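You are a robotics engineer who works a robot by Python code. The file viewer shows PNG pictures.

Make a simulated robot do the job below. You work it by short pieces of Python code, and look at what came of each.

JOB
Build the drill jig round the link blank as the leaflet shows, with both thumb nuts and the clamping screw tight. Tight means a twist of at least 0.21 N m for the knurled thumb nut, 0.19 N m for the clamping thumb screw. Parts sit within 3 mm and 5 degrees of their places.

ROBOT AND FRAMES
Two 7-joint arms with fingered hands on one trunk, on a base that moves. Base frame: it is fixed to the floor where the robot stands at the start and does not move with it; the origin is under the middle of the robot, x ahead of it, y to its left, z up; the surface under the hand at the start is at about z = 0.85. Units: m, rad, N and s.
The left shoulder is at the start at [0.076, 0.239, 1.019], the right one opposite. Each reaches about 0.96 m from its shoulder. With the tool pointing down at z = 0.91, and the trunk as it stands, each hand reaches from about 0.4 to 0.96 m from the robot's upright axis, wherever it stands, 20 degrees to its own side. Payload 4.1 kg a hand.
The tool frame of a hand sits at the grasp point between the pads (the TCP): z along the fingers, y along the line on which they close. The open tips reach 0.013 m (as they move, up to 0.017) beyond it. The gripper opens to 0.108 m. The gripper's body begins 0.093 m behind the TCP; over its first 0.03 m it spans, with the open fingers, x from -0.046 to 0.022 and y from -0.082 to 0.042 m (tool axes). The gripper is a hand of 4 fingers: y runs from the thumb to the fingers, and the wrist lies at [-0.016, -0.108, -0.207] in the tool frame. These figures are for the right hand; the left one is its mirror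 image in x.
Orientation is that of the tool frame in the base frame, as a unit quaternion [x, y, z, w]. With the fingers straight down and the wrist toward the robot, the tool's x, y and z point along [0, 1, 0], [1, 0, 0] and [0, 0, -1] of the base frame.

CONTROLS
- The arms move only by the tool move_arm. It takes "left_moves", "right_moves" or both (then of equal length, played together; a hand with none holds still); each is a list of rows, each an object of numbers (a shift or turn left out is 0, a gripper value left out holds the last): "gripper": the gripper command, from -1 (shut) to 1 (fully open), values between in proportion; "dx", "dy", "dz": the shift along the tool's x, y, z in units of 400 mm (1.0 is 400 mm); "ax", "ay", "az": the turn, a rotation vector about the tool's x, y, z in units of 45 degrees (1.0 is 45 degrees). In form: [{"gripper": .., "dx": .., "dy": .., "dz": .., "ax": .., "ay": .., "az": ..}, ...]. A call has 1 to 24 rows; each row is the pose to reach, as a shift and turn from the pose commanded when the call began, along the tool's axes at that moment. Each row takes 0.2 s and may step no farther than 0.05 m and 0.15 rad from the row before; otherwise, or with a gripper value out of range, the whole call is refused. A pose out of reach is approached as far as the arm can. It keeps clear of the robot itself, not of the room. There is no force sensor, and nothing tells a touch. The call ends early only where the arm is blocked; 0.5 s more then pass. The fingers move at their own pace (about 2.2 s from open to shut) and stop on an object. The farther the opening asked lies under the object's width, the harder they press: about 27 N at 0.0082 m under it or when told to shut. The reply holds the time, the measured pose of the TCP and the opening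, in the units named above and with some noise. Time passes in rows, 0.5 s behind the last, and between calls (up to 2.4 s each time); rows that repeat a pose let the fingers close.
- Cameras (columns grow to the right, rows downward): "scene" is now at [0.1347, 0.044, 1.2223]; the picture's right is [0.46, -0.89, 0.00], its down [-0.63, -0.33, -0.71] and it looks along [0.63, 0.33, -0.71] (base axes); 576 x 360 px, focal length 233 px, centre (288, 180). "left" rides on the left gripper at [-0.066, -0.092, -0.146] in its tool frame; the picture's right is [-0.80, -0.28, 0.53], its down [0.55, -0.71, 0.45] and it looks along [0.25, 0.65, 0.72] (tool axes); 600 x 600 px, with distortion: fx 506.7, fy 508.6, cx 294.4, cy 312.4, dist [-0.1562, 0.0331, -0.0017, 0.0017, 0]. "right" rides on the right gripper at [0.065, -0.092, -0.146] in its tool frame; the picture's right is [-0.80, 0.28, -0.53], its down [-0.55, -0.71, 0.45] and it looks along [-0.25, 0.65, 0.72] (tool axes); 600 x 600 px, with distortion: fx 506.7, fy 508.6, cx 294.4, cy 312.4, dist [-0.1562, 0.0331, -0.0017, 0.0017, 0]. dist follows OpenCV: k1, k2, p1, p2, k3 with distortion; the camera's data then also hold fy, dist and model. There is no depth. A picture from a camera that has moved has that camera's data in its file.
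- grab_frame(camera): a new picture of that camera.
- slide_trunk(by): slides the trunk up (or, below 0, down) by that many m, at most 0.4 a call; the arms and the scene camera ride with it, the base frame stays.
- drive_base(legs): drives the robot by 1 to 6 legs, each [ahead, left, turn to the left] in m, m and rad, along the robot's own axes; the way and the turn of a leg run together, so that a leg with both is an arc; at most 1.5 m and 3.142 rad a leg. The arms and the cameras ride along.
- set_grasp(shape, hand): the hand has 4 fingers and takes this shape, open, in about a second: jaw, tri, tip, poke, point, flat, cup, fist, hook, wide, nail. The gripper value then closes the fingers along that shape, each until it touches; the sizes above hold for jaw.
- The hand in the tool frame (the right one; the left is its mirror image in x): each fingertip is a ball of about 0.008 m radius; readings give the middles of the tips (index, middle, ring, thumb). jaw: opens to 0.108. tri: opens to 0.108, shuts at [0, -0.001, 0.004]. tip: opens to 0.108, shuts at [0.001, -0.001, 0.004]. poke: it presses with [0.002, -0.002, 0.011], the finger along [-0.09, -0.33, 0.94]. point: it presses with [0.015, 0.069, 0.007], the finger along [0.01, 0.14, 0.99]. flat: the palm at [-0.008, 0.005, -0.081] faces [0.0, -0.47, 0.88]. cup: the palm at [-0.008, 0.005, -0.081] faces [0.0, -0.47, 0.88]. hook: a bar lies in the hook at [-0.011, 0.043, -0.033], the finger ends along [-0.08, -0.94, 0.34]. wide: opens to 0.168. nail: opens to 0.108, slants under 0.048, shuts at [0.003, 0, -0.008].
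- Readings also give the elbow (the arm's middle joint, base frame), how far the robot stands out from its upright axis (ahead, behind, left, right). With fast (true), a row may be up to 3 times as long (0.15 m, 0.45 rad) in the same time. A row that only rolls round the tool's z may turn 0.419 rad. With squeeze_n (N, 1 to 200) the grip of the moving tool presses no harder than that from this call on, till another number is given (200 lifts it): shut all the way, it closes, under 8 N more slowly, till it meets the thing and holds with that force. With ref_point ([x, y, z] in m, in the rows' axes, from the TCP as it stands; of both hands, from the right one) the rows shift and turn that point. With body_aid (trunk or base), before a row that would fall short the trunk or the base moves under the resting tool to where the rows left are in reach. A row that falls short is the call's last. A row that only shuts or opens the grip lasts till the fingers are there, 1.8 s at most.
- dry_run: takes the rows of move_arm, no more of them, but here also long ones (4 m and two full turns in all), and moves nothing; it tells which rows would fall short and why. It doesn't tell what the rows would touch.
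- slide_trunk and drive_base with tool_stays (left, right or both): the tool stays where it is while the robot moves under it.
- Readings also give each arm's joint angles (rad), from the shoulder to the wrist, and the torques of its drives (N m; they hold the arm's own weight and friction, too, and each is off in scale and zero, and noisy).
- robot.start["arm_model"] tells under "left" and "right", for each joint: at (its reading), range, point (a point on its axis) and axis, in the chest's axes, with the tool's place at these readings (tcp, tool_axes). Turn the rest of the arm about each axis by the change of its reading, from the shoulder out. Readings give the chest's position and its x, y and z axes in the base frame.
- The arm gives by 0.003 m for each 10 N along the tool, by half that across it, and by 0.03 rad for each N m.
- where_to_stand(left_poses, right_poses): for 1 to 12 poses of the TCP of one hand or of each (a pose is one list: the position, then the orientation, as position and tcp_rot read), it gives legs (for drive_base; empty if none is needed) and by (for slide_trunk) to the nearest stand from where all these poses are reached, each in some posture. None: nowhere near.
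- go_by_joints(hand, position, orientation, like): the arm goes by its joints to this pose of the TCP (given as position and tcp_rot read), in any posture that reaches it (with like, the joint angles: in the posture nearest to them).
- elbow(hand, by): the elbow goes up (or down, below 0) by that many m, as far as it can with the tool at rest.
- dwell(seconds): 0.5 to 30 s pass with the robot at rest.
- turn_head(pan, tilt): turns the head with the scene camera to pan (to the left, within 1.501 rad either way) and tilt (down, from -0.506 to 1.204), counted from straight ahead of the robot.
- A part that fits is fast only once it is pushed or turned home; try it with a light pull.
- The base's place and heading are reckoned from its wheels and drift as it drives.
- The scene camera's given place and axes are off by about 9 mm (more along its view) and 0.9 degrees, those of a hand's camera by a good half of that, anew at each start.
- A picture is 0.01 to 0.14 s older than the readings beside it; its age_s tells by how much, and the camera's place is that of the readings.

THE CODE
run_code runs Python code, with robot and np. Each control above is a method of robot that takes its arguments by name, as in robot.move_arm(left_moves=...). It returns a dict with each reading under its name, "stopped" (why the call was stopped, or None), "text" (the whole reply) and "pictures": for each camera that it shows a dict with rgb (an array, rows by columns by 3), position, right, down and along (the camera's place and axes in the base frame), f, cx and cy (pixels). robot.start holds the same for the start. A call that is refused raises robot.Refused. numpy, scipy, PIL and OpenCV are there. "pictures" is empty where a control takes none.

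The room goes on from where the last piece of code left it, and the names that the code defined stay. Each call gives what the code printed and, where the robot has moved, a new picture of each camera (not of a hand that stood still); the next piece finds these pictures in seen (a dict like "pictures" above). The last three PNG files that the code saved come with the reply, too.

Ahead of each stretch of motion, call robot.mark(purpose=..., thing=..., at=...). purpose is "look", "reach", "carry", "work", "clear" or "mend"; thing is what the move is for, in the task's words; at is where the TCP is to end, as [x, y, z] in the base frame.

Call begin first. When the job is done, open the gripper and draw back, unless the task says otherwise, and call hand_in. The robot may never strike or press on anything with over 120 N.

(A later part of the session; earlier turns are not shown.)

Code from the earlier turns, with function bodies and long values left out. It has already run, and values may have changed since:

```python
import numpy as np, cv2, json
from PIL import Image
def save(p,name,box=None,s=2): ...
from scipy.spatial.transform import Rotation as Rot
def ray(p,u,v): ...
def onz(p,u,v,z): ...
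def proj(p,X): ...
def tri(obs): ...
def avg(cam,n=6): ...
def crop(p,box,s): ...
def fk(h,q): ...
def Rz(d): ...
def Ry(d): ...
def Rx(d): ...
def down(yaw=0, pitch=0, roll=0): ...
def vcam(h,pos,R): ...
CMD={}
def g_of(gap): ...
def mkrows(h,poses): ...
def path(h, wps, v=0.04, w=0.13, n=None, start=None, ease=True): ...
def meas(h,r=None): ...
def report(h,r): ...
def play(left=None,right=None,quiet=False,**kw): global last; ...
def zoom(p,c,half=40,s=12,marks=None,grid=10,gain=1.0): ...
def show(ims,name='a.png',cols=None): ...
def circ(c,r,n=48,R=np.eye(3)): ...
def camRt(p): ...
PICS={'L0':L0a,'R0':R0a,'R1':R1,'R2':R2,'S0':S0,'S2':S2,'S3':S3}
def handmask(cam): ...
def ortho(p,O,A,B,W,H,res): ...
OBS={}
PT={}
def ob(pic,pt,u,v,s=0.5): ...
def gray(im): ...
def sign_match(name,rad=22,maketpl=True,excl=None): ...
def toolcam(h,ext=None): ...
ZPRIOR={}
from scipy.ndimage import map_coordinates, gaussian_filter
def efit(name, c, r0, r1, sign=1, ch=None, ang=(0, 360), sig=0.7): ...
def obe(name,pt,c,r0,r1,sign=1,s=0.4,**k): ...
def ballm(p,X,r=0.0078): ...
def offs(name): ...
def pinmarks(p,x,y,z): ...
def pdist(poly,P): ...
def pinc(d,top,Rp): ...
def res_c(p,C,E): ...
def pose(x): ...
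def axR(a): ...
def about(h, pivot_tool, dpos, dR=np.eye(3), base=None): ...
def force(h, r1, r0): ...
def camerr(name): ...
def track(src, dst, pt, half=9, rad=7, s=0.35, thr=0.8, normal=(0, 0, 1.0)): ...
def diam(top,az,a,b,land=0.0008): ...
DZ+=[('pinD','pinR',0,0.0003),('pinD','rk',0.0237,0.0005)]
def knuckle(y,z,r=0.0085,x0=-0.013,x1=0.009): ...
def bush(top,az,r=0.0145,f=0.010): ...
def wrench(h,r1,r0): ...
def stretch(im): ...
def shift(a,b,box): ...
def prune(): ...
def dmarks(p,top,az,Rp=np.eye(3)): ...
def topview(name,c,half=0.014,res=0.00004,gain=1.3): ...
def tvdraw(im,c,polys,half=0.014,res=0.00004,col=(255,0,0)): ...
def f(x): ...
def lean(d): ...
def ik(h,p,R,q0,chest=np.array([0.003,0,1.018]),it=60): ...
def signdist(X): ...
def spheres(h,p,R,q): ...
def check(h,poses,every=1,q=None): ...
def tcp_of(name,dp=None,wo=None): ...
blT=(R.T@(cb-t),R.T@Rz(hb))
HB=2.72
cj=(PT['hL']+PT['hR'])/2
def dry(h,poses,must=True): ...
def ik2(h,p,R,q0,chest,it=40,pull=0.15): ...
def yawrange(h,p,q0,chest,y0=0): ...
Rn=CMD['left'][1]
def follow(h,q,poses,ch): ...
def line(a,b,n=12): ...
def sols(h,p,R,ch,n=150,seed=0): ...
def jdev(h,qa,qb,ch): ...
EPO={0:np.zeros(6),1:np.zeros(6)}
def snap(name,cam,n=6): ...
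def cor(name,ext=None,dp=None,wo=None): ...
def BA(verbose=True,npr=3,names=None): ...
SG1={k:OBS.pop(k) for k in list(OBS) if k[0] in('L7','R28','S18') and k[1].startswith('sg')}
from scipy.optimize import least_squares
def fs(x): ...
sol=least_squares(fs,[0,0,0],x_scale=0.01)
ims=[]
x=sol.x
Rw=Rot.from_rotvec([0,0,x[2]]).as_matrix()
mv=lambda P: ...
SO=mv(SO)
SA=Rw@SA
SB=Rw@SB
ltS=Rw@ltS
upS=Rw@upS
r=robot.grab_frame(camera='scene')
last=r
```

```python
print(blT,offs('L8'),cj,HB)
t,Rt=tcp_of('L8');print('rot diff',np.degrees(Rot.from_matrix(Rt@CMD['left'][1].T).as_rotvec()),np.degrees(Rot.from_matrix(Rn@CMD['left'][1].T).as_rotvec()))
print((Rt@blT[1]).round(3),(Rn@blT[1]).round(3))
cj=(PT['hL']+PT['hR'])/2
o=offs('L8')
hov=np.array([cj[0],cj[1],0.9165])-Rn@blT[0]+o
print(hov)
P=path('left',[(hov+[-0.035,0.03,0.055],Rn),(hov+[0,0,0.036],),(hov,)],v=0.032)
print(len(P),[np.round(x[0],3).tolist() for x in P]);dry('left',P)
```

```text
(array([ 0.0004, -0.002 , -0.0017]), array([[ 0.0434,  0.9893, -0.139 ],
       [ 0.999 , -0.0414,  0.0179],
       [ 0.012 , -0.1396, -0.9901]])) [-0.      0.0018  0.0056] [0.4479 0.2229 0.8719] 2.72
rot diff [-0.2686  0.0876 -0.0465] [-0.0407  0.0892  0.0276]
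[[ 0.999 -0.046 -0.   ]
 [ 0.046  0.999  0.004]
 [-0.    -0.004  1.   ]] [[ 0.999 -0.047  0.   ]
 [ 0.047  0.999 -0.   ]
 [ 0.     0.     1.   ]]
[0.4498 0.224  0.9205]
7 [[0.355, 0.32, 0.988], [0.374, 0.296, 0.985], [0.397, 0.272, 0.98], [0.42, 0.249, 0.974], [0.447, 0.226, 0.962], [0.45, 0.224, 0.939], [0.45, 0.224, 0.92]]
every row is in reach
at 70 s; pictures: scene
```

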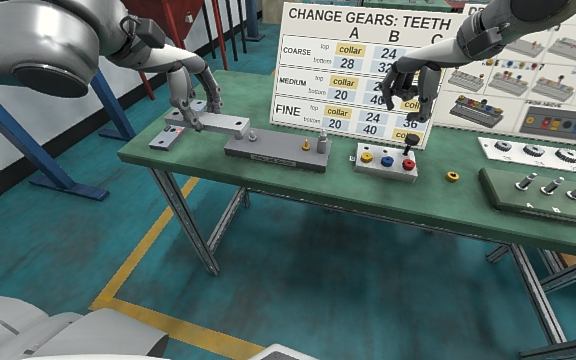

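```python
robot.mark(purpose='carry',thing='link blank',at=(hov-[0,0,0.022]).tolist())
P=path('left',[(hov+[-0.035,0.03,0.058],Rn),(hov+[0,0,0.038],),(hov,)],n=10)
r=play(left=P,squeeze_n=24)
for a,c in [('L9','left'),('R30','right'),('S20','scene')]: snap(a,c);print(a,sign_match(a))
for k in ['bY','bB','bR','postR','baseBR']: track('R29','R30',k,half=7,rad=5,thr=0.8)
BA(npr=3,names=[]);print(prune(),offs('L9'))
t,Rt=tcp_of('L9');cb=t+Rt@blT[0];Rb=Rt@blT[1];print(cb,cj,Rb.round(4))
for a in ['L9','R30']:
    p=cor(a);im=cv2.resize(p['rgb'],None,fx=2,fy=2,interpolation=cv2.INTER_CUBIC)
    for X in [cb+Rb[:,1]*0.0679,cb-Rb[:,1]*0.0679]:
        u=proj(p,circ(X,0.0065))
        if np.all(np.abs(u)<2000): cv2.polylines(im,[(u*2+0.5).round().astype(np.int32)],False,(255,0,0),1)
    Image.fromarray(im).save(a+'.png')
```

```text
left t 72.6 pos [0.4499 0.2238 0.9203] err mm [ 0.1 -0.2 -0.2] rot err deg [ 0.  -0.1 -0. ] gap 0.0345 
   q [-0.948, 2.461, 1.019, 2.307, 1.134, -0.822, 1.702] tau [19.33, -0.57, 8.37, -4.8, -1.39, 0.16, 0.12] stopped None
L9 5
R30 8
S20 13
epoch 1 [ 0.3 -0.7 -1.5  0.5 -0.2 -0.2] sd [0.9 0.9 1.3 0.5 0.4 0.4]
L9 5 rms 0.05 dp [ 0.7 -0.5  0.4 -0.2 -0.3 -0.2] []
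R30 13 rms 0.08 dp [-0.   0.3 -0.2 -0.2  0.2  0.2] []
S20 13 rms 0.03 dp [-0.2 -0.2 -0.1 -0.   0.   0. ] []
[] [0.0006 0.0016 0.0047]
[0.4471 0.2231 0.9174] [0.4478 0.2228 0.8719] [[ 0.9988 -0.048  -0.0009]
 [ 0.048   0.9988  0.0027]
 [ 0.0008 -0.0027  1.    ]]
at 73 s; pictures: scene, left, L9.png, R30.png
```

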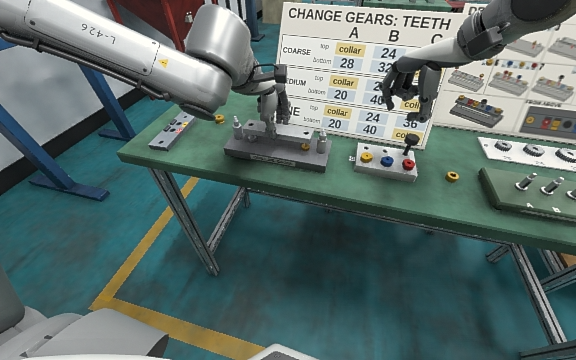

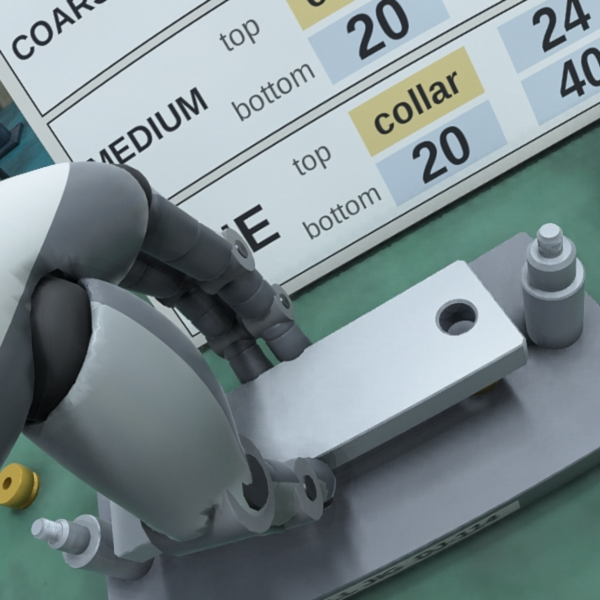

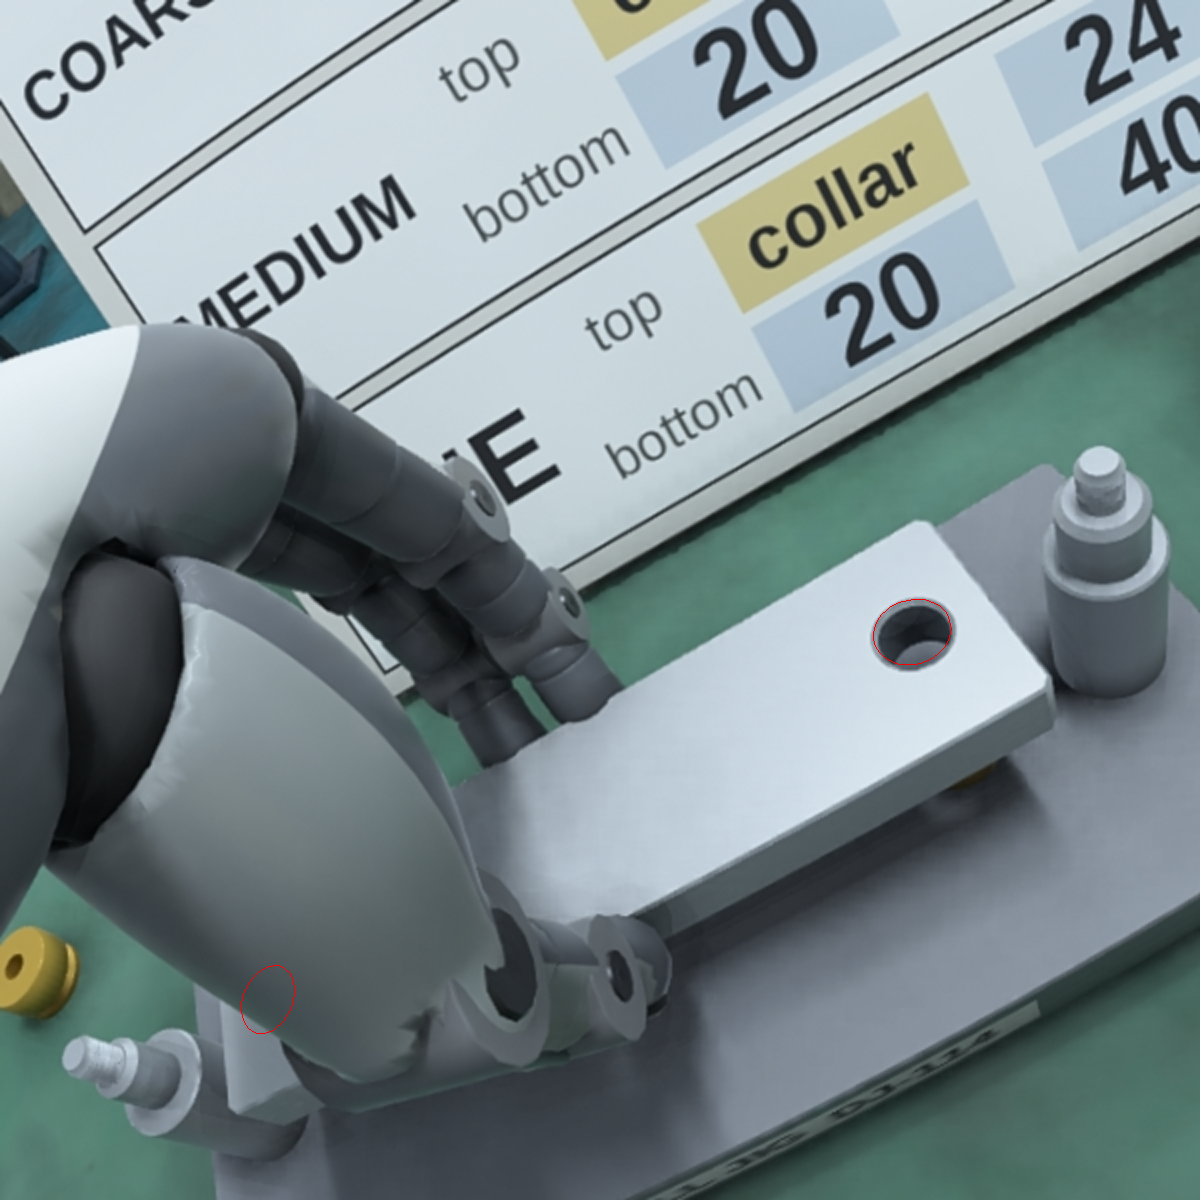

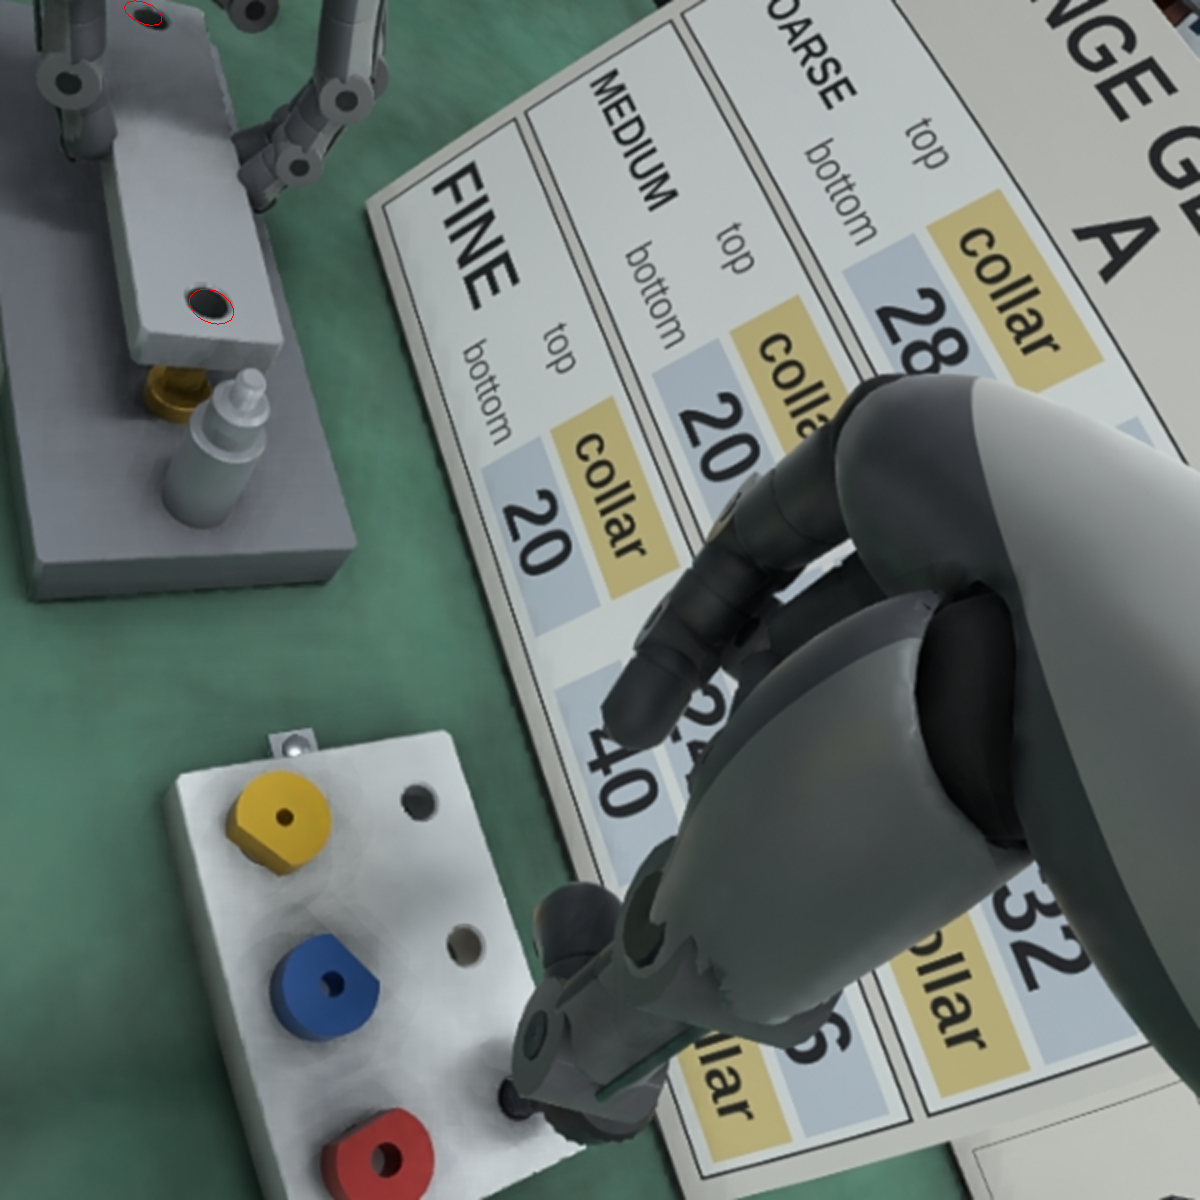

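```python
ims=[]
for a,X in [('R30',cb+Rb[:,1]*0.0679),('R30',cb-Rb[:,1]*0.0679),('L9',cb-Rb[:,1]*0.0679),('L9',PT['postL']),('L9',PT['postR']),('L9',PT['nut1'])]:
    p=cor(a);u=proj(p,X).ravel();ims.append(zoom(p,u,25,10,[u]))
for X in [cb+Rb[:,1]*0.0679,cb-Rb[:,1]*0.0679]:
    p=cor('S20');u=proj(p,X).ravel();ims.append(zoom(p,u,10,25,[u],grid=5))
show(ims,cols=4)
```

```text
at 73 s; pictures: a.png
```

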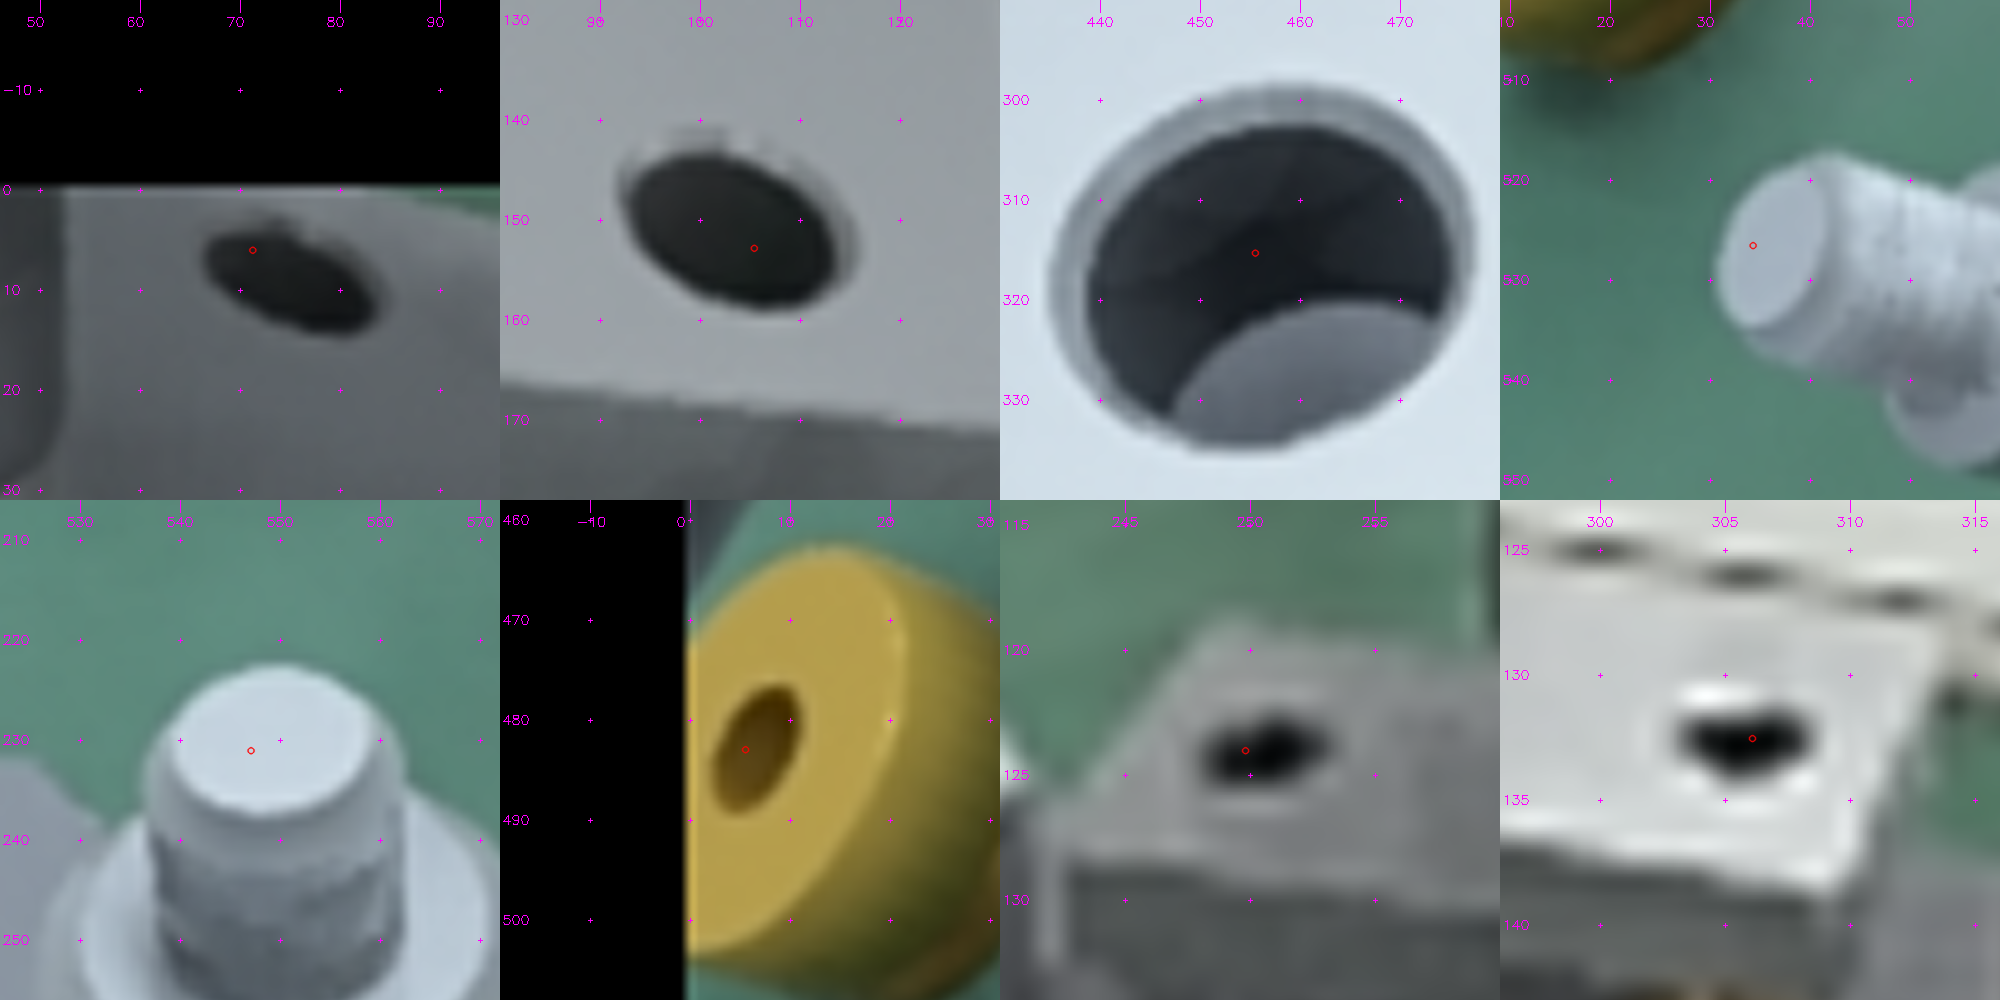

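```python
ob('R30','b9L',75.7,8.8,0.6);ob('R30','b9R',103.7,150.2,0.5);ob('L9','b9R',456.2,316.7,0.5);ob('S20','b9L',250.5,123.8,0.4);ob('S20','b9R',305.8,132.4,0.4)
ob('L9','postL',36.0,526.5,0.5);ob('L9','postR',548.9,230.0,0.5);ob('L9','nut1',6.7,483,0.6)
DZ.append(('b9L','b9R',0,0.001))
BA(npr=3,names=['b9L','b9R','hL','hR','postL','postR'])
print((PT['b9L']-PT['hL'])*1e3,(PT['b9R']-PT['hR'])*1e3,np.linalg.norm(PT['b9L']-PT['b9R']),offs('L9'))
d=PT['b9L']-PT['b9R'];print(np.degrees(np.arctan2(-d[0],d[1])));d=PT['hL']-PT['hR'];print(np.degrees(np.arctan2(-d[0],d[1])));d=PT['postL']-PT['postR'];print(np.degrees(np.arctan2(-d[0],d[1])))
t,Rt=tcp_of('L9');cb=t+Rt@blT[0];Rb=Rt@blT[1];print(cb+Rb[:,1]*0.0679,cb-Rb[:,1]*0.0679)
```

```text
epoch 1 [ 0.5 -0.7 -1.6  0.5 -0.  -0.2] sd [0.8 0.9 1.1 0.4 0.4 0.4]
L9 9 rms 0.07 dp [ 0.6 -0.3  0.9 -0.3 -0.2 -0.2] []
R30 15 rms 0.11 dp [ 0.1  0.4 -0.3 -0.1  0.3  0.1] []
S20 15 rms 0.10 dp [-0.2 -0.3 -0.  -0.  -0.   0.1] []
b9L [0.4468 0.2896 0.917 ] [0.7 1.2 0.9]
b9R [0.4492 0.1561 0.9184] [0.5 0.4 0.7]
hL [0.4444 0.2908 0.8719] [0.5 0.4 0.6]
hR [0.451  0.1548 0.8718] [0.4 0.4 0.6]
postL [0.4425 0.3277 0.932 ] [0.5 0.4 0.6]
postR [0.4521 0.1182 0.9319] [0.4 0.4 0.5]
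[ 2.3322 -1.2239 45.1021] [-1.801   1.2611 46.579 ] 0.13352738034011258 [0.0007 0.001  0.0047]
1.0364692443769894
2.757007782919332
2.6333057880750816
[0.4438 0.2915 0.9173] [0.4503 0.1558 0.9176]
at 73 s; pictures: none, as the robot has not moved
```

```python
def edgeline(name,A,B,rad=0.004,n=40,sign=0,ch=None,show_=False):
    # edge points near the level segment A-B, found across it on its plane
    p=cor(name);im=p['rgb'].astype(float);g=gaussian_filter(im.mean(2) if ch is None else im@np.array(ch,float),0.7)
    A,B=np.array(A),np.array(B);d=(B-A)/np.linalg.norm(B-A);nn=np.array([-d[1],d[0],0]);s=np.arange(-rad,rad,0.00005);out=[]
    for u in np.linspace(0,1,n):
        X=A+(B-A)*u+s[:,None]*nn;uv=proj(p,X)
        if uv.min()<2 or uv[:,0].max()>g.shape[1]-3 or uv[:,1].max()>g.shape[0]-3: continue
        pr=np.gradient(map_coordinates(g,[uv[:,1],uv[:,0]],order=3,prefilter=False));i=(np.abs(pr) if sign==0 else sign*pr).argmax();out.append(X[i])
    P=np.array(out);a=(P-A)@d;b=(P-A)@nn;k=np.ones(len(a),bool)
    for it in range(4):
        c=np.polyfit(a[k],b[k],1);e=b-np.polyval(c,a);k=np.abs(e)<=max(0.00012,np.percentile(np.abs(e),70))
    L=np.linalg.norm(B-A)
    return dict(P=P[k],ang=np.degrees(np.arctan(c[0])),off=np.polyval(c,L/2),rms=e[k].std(),A=A+nn*c[1],B=B+nn*np.polyval(c,L))
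ex,ey=Rz(HB)[:,0],Rz(HB)[:,1];c=np.array([cj[0],cj[1],0.9177])
ims=[]
for a,y0,y1,sx in [('R30',-0.075,-0.02,1),('R30',0.025,0.07,1),('R30',-0.075,-0.01,-1),('L9',-0.075,-0.012,1),('L9',-0.075,-0.012,-1)]:
    e=edgeline(a,c+ex*0.02*sx+ey*y0,c+ex*0.02*sx+ey*y1);print(a,sx,y0,'ang %.2f off %.1f rms %.2f'%(e['ang'],-e['off']*1e3+20*sx,e['rms']*1e3))
    ims.append((a,e['P']))
out=[]
for a in ['R30','L9']:
    im=topview(a,c,half=0.1,res=0.0002);im=tvdraw(im,c,[P for b,P in ims if b==a]+[circ([*PT[k][:2],0],0.006) for k in('hL','hR')],half=0.1,res=0.0002);out.append(im[300:700])
show(out,cols=1);print(cor('R30')['position'],cor('L9')['position'])
```

```text
R30 1 -0.075 ang -1.29 off 19.7 rms 0.06
R30 1 0.025 ang 3.56 off 23.1 rms 0.38
R30 -1 -0.075 ang -1.39 off -21.7 rms 0.07
L9 1 -0.075 ang -0.79 off 19.7 rms 0.04
L9 -1 -0.075 ang -1.20 off -21.3 rms 0.03
[ 0.3589 -0.0522  1.1367] [0.3548 0.1777 1.0651]
at 73 s; pictures: a.png
```

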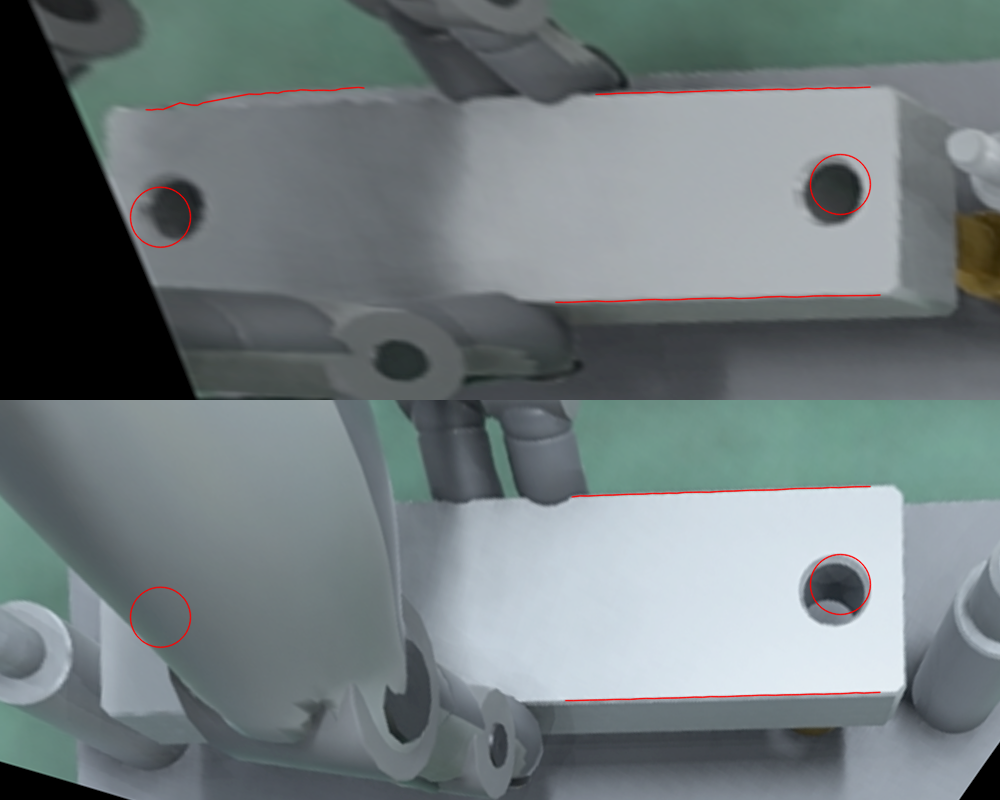

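```python
E=[]
for a,y0,y1,sx in [('R30',-0.075,-0.02,1),('R30',-0.075,-0.01,-1),('L9',-0.075,-0.012,1),('L9',-0.075,-0.012,-1)]:
    e=edgeline(a,c+ex*0.02*sx+ey*y0,c+ex*0.02*sx+ey*y1);E.append((a,0,sx,e['P']))
for a in ['R30','L9']:
    e=edgeline(a,c-ey*0.0805-ex*0.017,c-ey*0.0805+ex*0.015,rad=0.003);E.append((a,1,-1,e['P']));print(a,e['ang'],e['off'],e['rms'])
def fb(x):
    C=c+x[:3];Rb=Rot.from_rotvec(x[3:6]).as_matrix()@Rz(HB);res=[]
    for a,ax,sx,P in E:
        o=cor(a)['position'];D=P-o;tt=((C-o)@Rb[:,2])/(D@Rb[:,2]);Q=(o+D*tt[:,None]-C)@Rb
        res.append((Q[:,ax]-sx*x[6+ax])/0.0002/np.sqrt(len(P)/4))
    for (a,b),(u,v,s_) in OBS.items():
        if b in('b9L','b9R'): res.append((proj(cor(a),C+Rb[:,1]*0.06795*(1 if b=='b9L' else -1)).ravel()-[u,v])/s_)
    res.append(x[3:5]/0.02)
    return np.concatenate(res)
sol=least_squares(fb,[0,0,0,0,0,0,0.0205,0.081],x_scale=0.001);sd=np.sqrt(np.diag(np.linalg.inv(sol.jac.T@sol.jac)))
print(np.round(sol.x*1e3,1),np.round(sd*1e3,1),np.degrees(sol.x[3:6]),sol.cost)
```

```text
R30 -2.044305969986741 0.0008290340133844581 6.258483665511526e-05
L9 -1.9683682339644981 -7.422658067243623e-05 5.1290265809589615e-05
[  0.5   1.2  -0.9 -21.6   7.7 -32.9  20.7  81.6] [0.1 0.1 0.2 2.8 8.5 2.2 0.1 0.2] [-1.2374  0.443  -1.8853] 5.7860900990822755
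at 73 s; pictures: none, as the robot has not moved
```

```python
Cb=c+sol.x[:3];t,Rt=tcp_of('L9');piv=Rt.T@(Cb-t)
dR=Rot.from_rotvec(np.radians([1.15,-0.2,1.8])).as_matrix()
A=about('left',piv,[-0.0005,-0.0012,-0.003],dR);print(A[0]-CMD['left'][0])
r0=last
P=[A]+[(A[0]-[0,0,z],A[1],A[2]) for z in (0.002,0.005,0.008,0.011,0.014,0.017,0.0195)]
robot.mark(purpose='carry',thing='link blank',at=P[-1][0].tolist())
r=play(left=P);print(wrench('left',r,r0))
for a,c_ in [('L10','left'),('R31','right')]: snap(a,c_);print(a,sign_match(a))
for k in ['postL','postR']: print(track('L9','L10',k,half=9,rad=7,thr=0.7))
for k in ['bY','bB','bR','postR','baseBR']: track('R30','R31',k,half=7,rad=5,thr=0.8)
BA(npr=2,names=[]);print(offs('L10'))
show([crop(PICS['R31'],(0,0,300,300),3),crop(PICS['L10'],(300,180,600,480),3)])
```

```text
[-0.0005 -0.0012 -0.003 ]
left t 74.7 pos [0.4478 0.222  0.8993] err mm [-1.5 -0.8  1.4] rot err deg [-0.2  0.1  0.2] gap 0.0343 
   q [-0.986, 2.496, 0.998, 2.321, 1.038, -0.85, 1.806] tau [19.1, 0.14, 8.26, -3.22, -0.99, 0.51, 0.08] stopped None
(array([2.8407, 0.9881, 0.0658]), array([-0.0629, -0.2052,  0.0125]))
L10 5
R31 8
None
(array([ 0.2, -3.5]), 0.99)
epoch 1 [ 0.6 -0.7 -1.5  0.3  0.1 -0.2] sd [0.8 0.9 1.  0.4 0.4 0.4]
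L10 6 rms 0.06 dp [-0.7 -0.8  0.1 -0.2  0.7 -0.4] []
R31 12 rms 0.07 dp [-0.3  0.3 -0.1  0.   0.1  0.1] []
[0.0014 0.002  0.004 ]
at 75 s; pictures: scene, left, a.png
```

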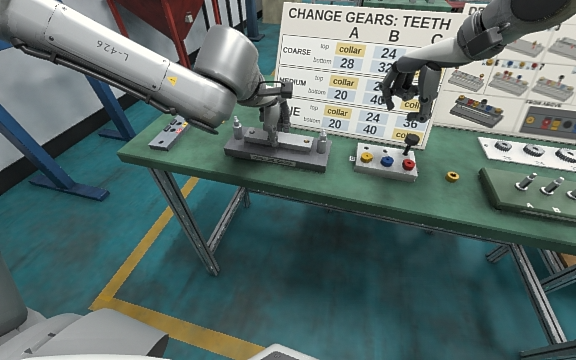

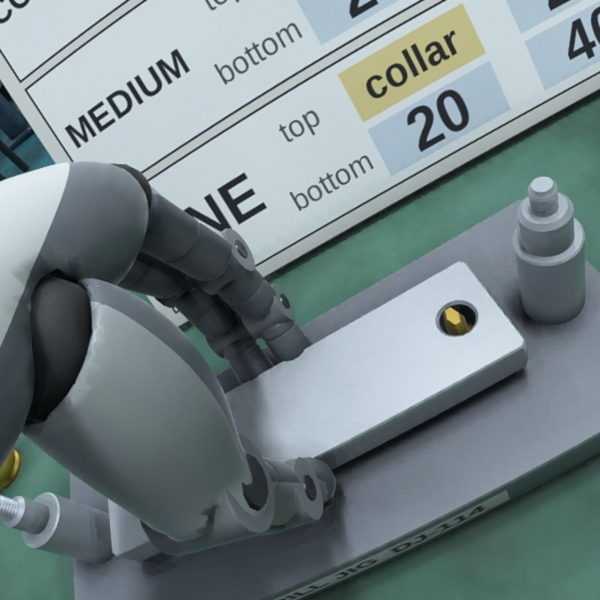

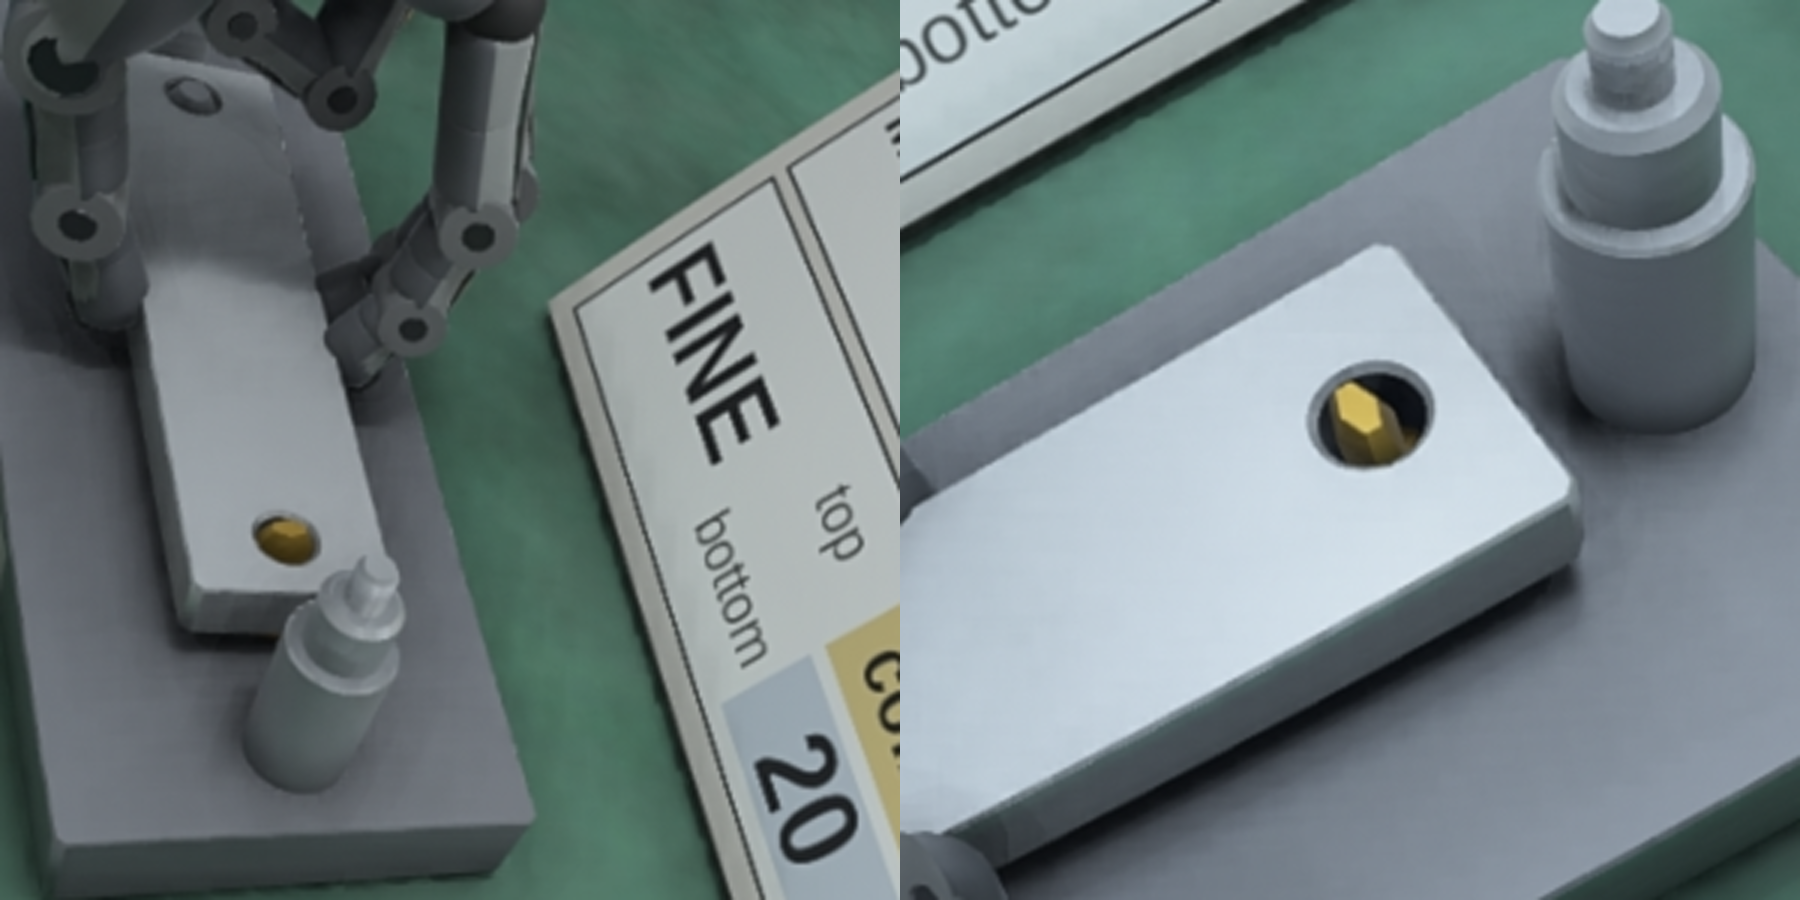

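```python
A=CMD['left'];r1=last
P=[(A[0]-[0.0003,0,z],A[1],A[2]) for z in (0.003,0.006,0.0085)]
robot.mark(purpose='work',thing='link blank',at=P[-1][0].tolist())
r=play(left=P);print(wrench('left',r,r0))
for a,c_ in [('L11','left'),('R32','right')]: snap(a,c_);print(a,sign_match(a))
for k in ['postR']: print(track('L10','L11',k,half=9,rad=7,thr=0.7))
for k in ['bY','bB','bR','postR','baseBR']: track('R31','R32',k,half=7,rad=5,thr=0.8)
BA(npr=2,names=[]);print(offs('L11'),tcp_of('L11')[0]-tcp_of('L9')[0],tcp_of('L10')[0]-tcp_of('L9')[0])
show([crop(PICS['R32'],(0,0,300,300),3),crop(PICS['L11'],(300,180,600,480),3)])
```

```text
left t 75.8 pos [0.448  0.222  0.8969] err mm [-1.  -0.8  7.5] rot err deg [-0.3 -0.3 -0. ] gap 0.035 
   q [-0.993, 2.498, 0.995, 2.318, 1.023, -0.845, 1.813] tau [11.4, 2.72, 3.2, -0.6, 0.69, 0.39, -0.18] stopped None
(array([ 1.0617,  1.74  , 15.6231]), array([-0.1524, -0.3798,  0.0624]))
L11 5
R32 7
(array([3. , 2.5]), 0.99)
Traceback (most recent call last):
  File "code98", line 8, in <module>
    for k in ['bY','bB','bR','postR','baseBR']: track('R31','R32',k,half=7,rad=5,thr=0.8)
                                                ~~~~~^^^^^^^^^^^^^^^^^^^^^^^^^^^^^^^^^^^^
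  File "code34", line 4, in track
    pa,pb=cor(src),cor(dst);u,v,_=OBS[(src,pt)];X=PT[pt] if pt in PT else None
                                  ~~~^^^^^^^^^^
KeyError: ('R31', 'postR')
at 76 s; pictures: scene
```

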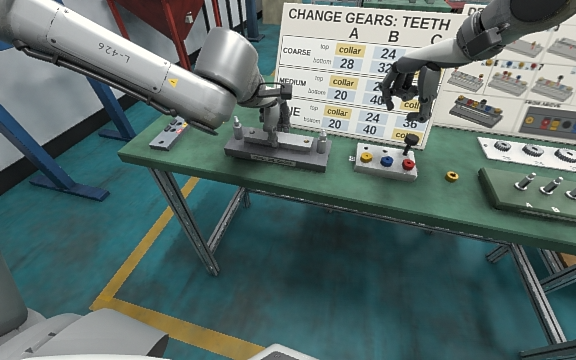

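```python
def trk(src,dst,pts,**k):
    return {p_:track(src,dst,p_,**k) for p_ in pts if (src,p_) in OBS}
trk('R30','R32',['bY','bB','bR','baseBR'],half=7,rad=5)
BA(npr=2,names=[]);print(offs('L11'),tcp_of('L11')[0]-tcp_of('L9')[0],tcp_of('L10')[0]-tcp_of('L9')[0])
ims=[]
for a,k in [('R32','hL'),('R32','hR'),('L11','hR')]:
    p=cor(a);X=np.array([*PT[k][:2],0.8925]);ims.append(zoom(p,proj(p,X).ravel(),30,10,[proj(p,circ(X,0.007))]))
show(ims)
show([crop(PICS['R32'],(0,0,300,300),3),crop(PICS['L11'],(300,180,600,480),3)],'b.png')
```

```text
epoch 1 [ 0.6 -0.7 -1.6  0.4  0.3 -0.2] sd [0.8 0.9 1.  0.4 0.3 0.3]
L11 6 rms 0.06 dp [ 0.7  0.2  0.2 -0.4 -0.5  0.3] []
R32 11 rms 0.04 dp [ 0.6 -0.7 -0.1 -0.4 -0.6  0.6] []
[ 0.0007  0.0018 -0.003 ] [-0.0007 -0.0019 -0.0234] [-0.001  -0.002  -0.0219]
at 76 s; pictures: a.png, b.png
```

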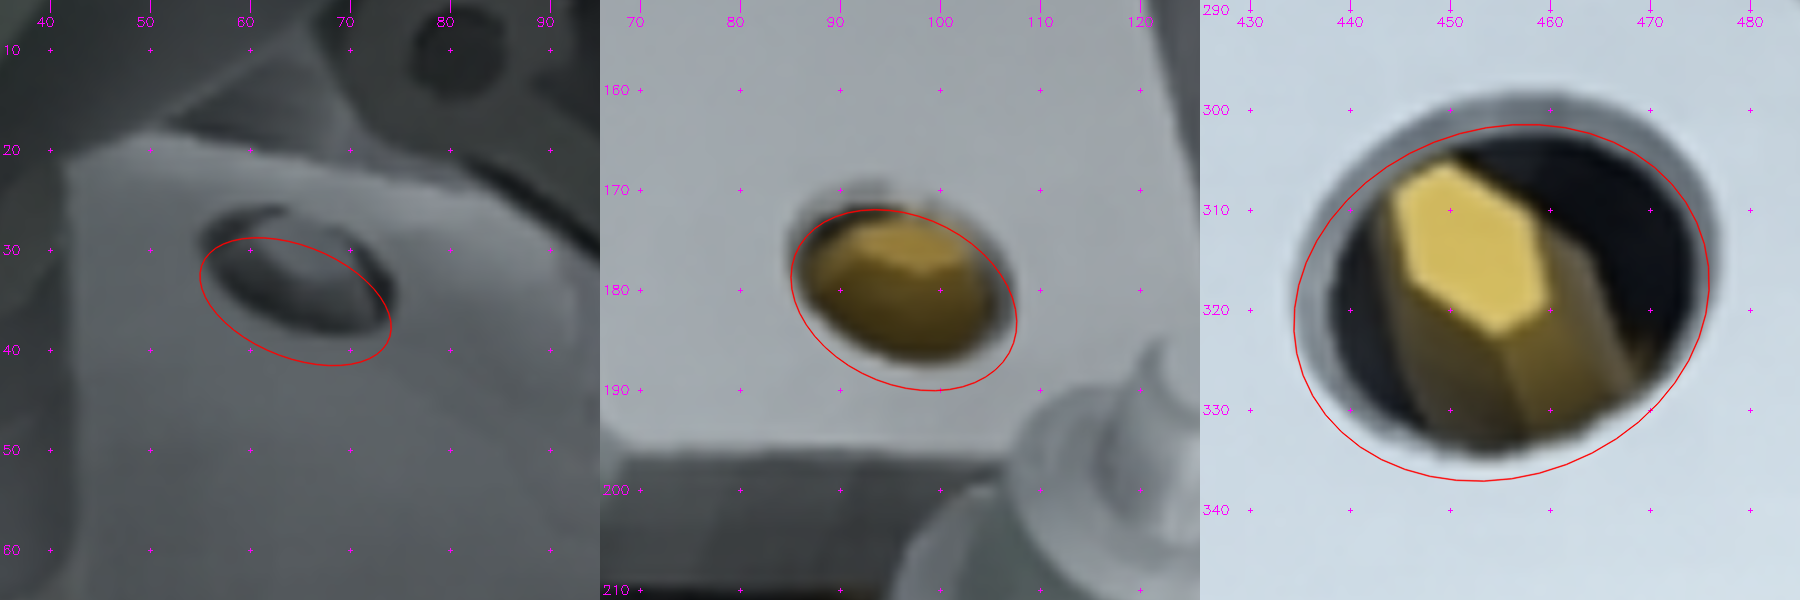

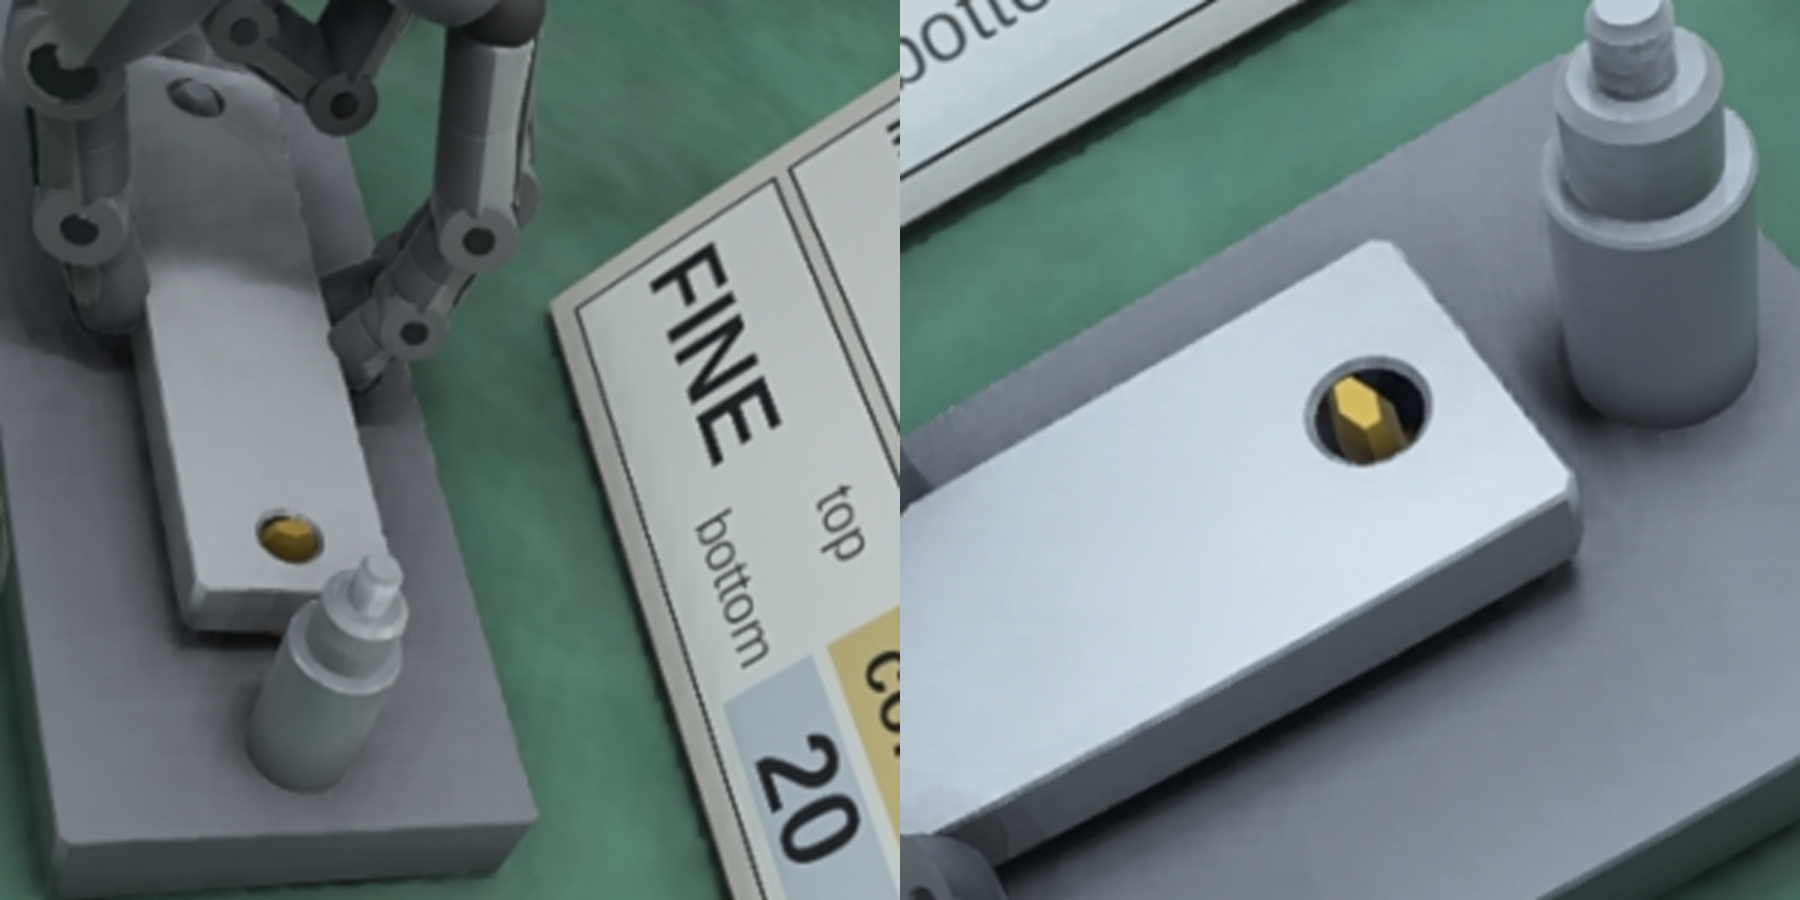

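```python
ims=[]
for a,k in [('L8','hR'),('R29','hR'),('R29','hL'),('L7','hL')]:
    p=cor(a);X=np.array([*PT[k][:2],0.8799]);ims.append(zoom(p,proj(p,X).ravel(),30,8,[proj(p,circ(X,0.010)),(proj(p,circ(X-[0,0,0.008],0.010)),(0,255,0)),(proj(p,circ(X+[0,0,0.016],0.003)),(0,255,255))]))
for a in ['L11','R32']:
    p=cor(a);bx=lambda z:np.array([[*cj[:2],z]+ex*0.021*i+ey*0.082*j for i,j in [(1,1),(1,-1),(-1,-1),(-1,1),(1,1)]])
    dn=lambda P:np.vstack([np.linspace(a_,b_,30) for a_,b_ in zip(P[:-1],P[1:])])
    for X in [bx(0.887)[2],bx(0.887)[1]]:
        ims.append(zoom(p,proj(p,X).ravel(),30,8,[proj(p,dn(bx(0.8939))),(proj(p,dn(bx(0.8799))),(0,255,0))]))
show(ims,cols=4)
```

```text
at 76 s; pictures: a.png
```

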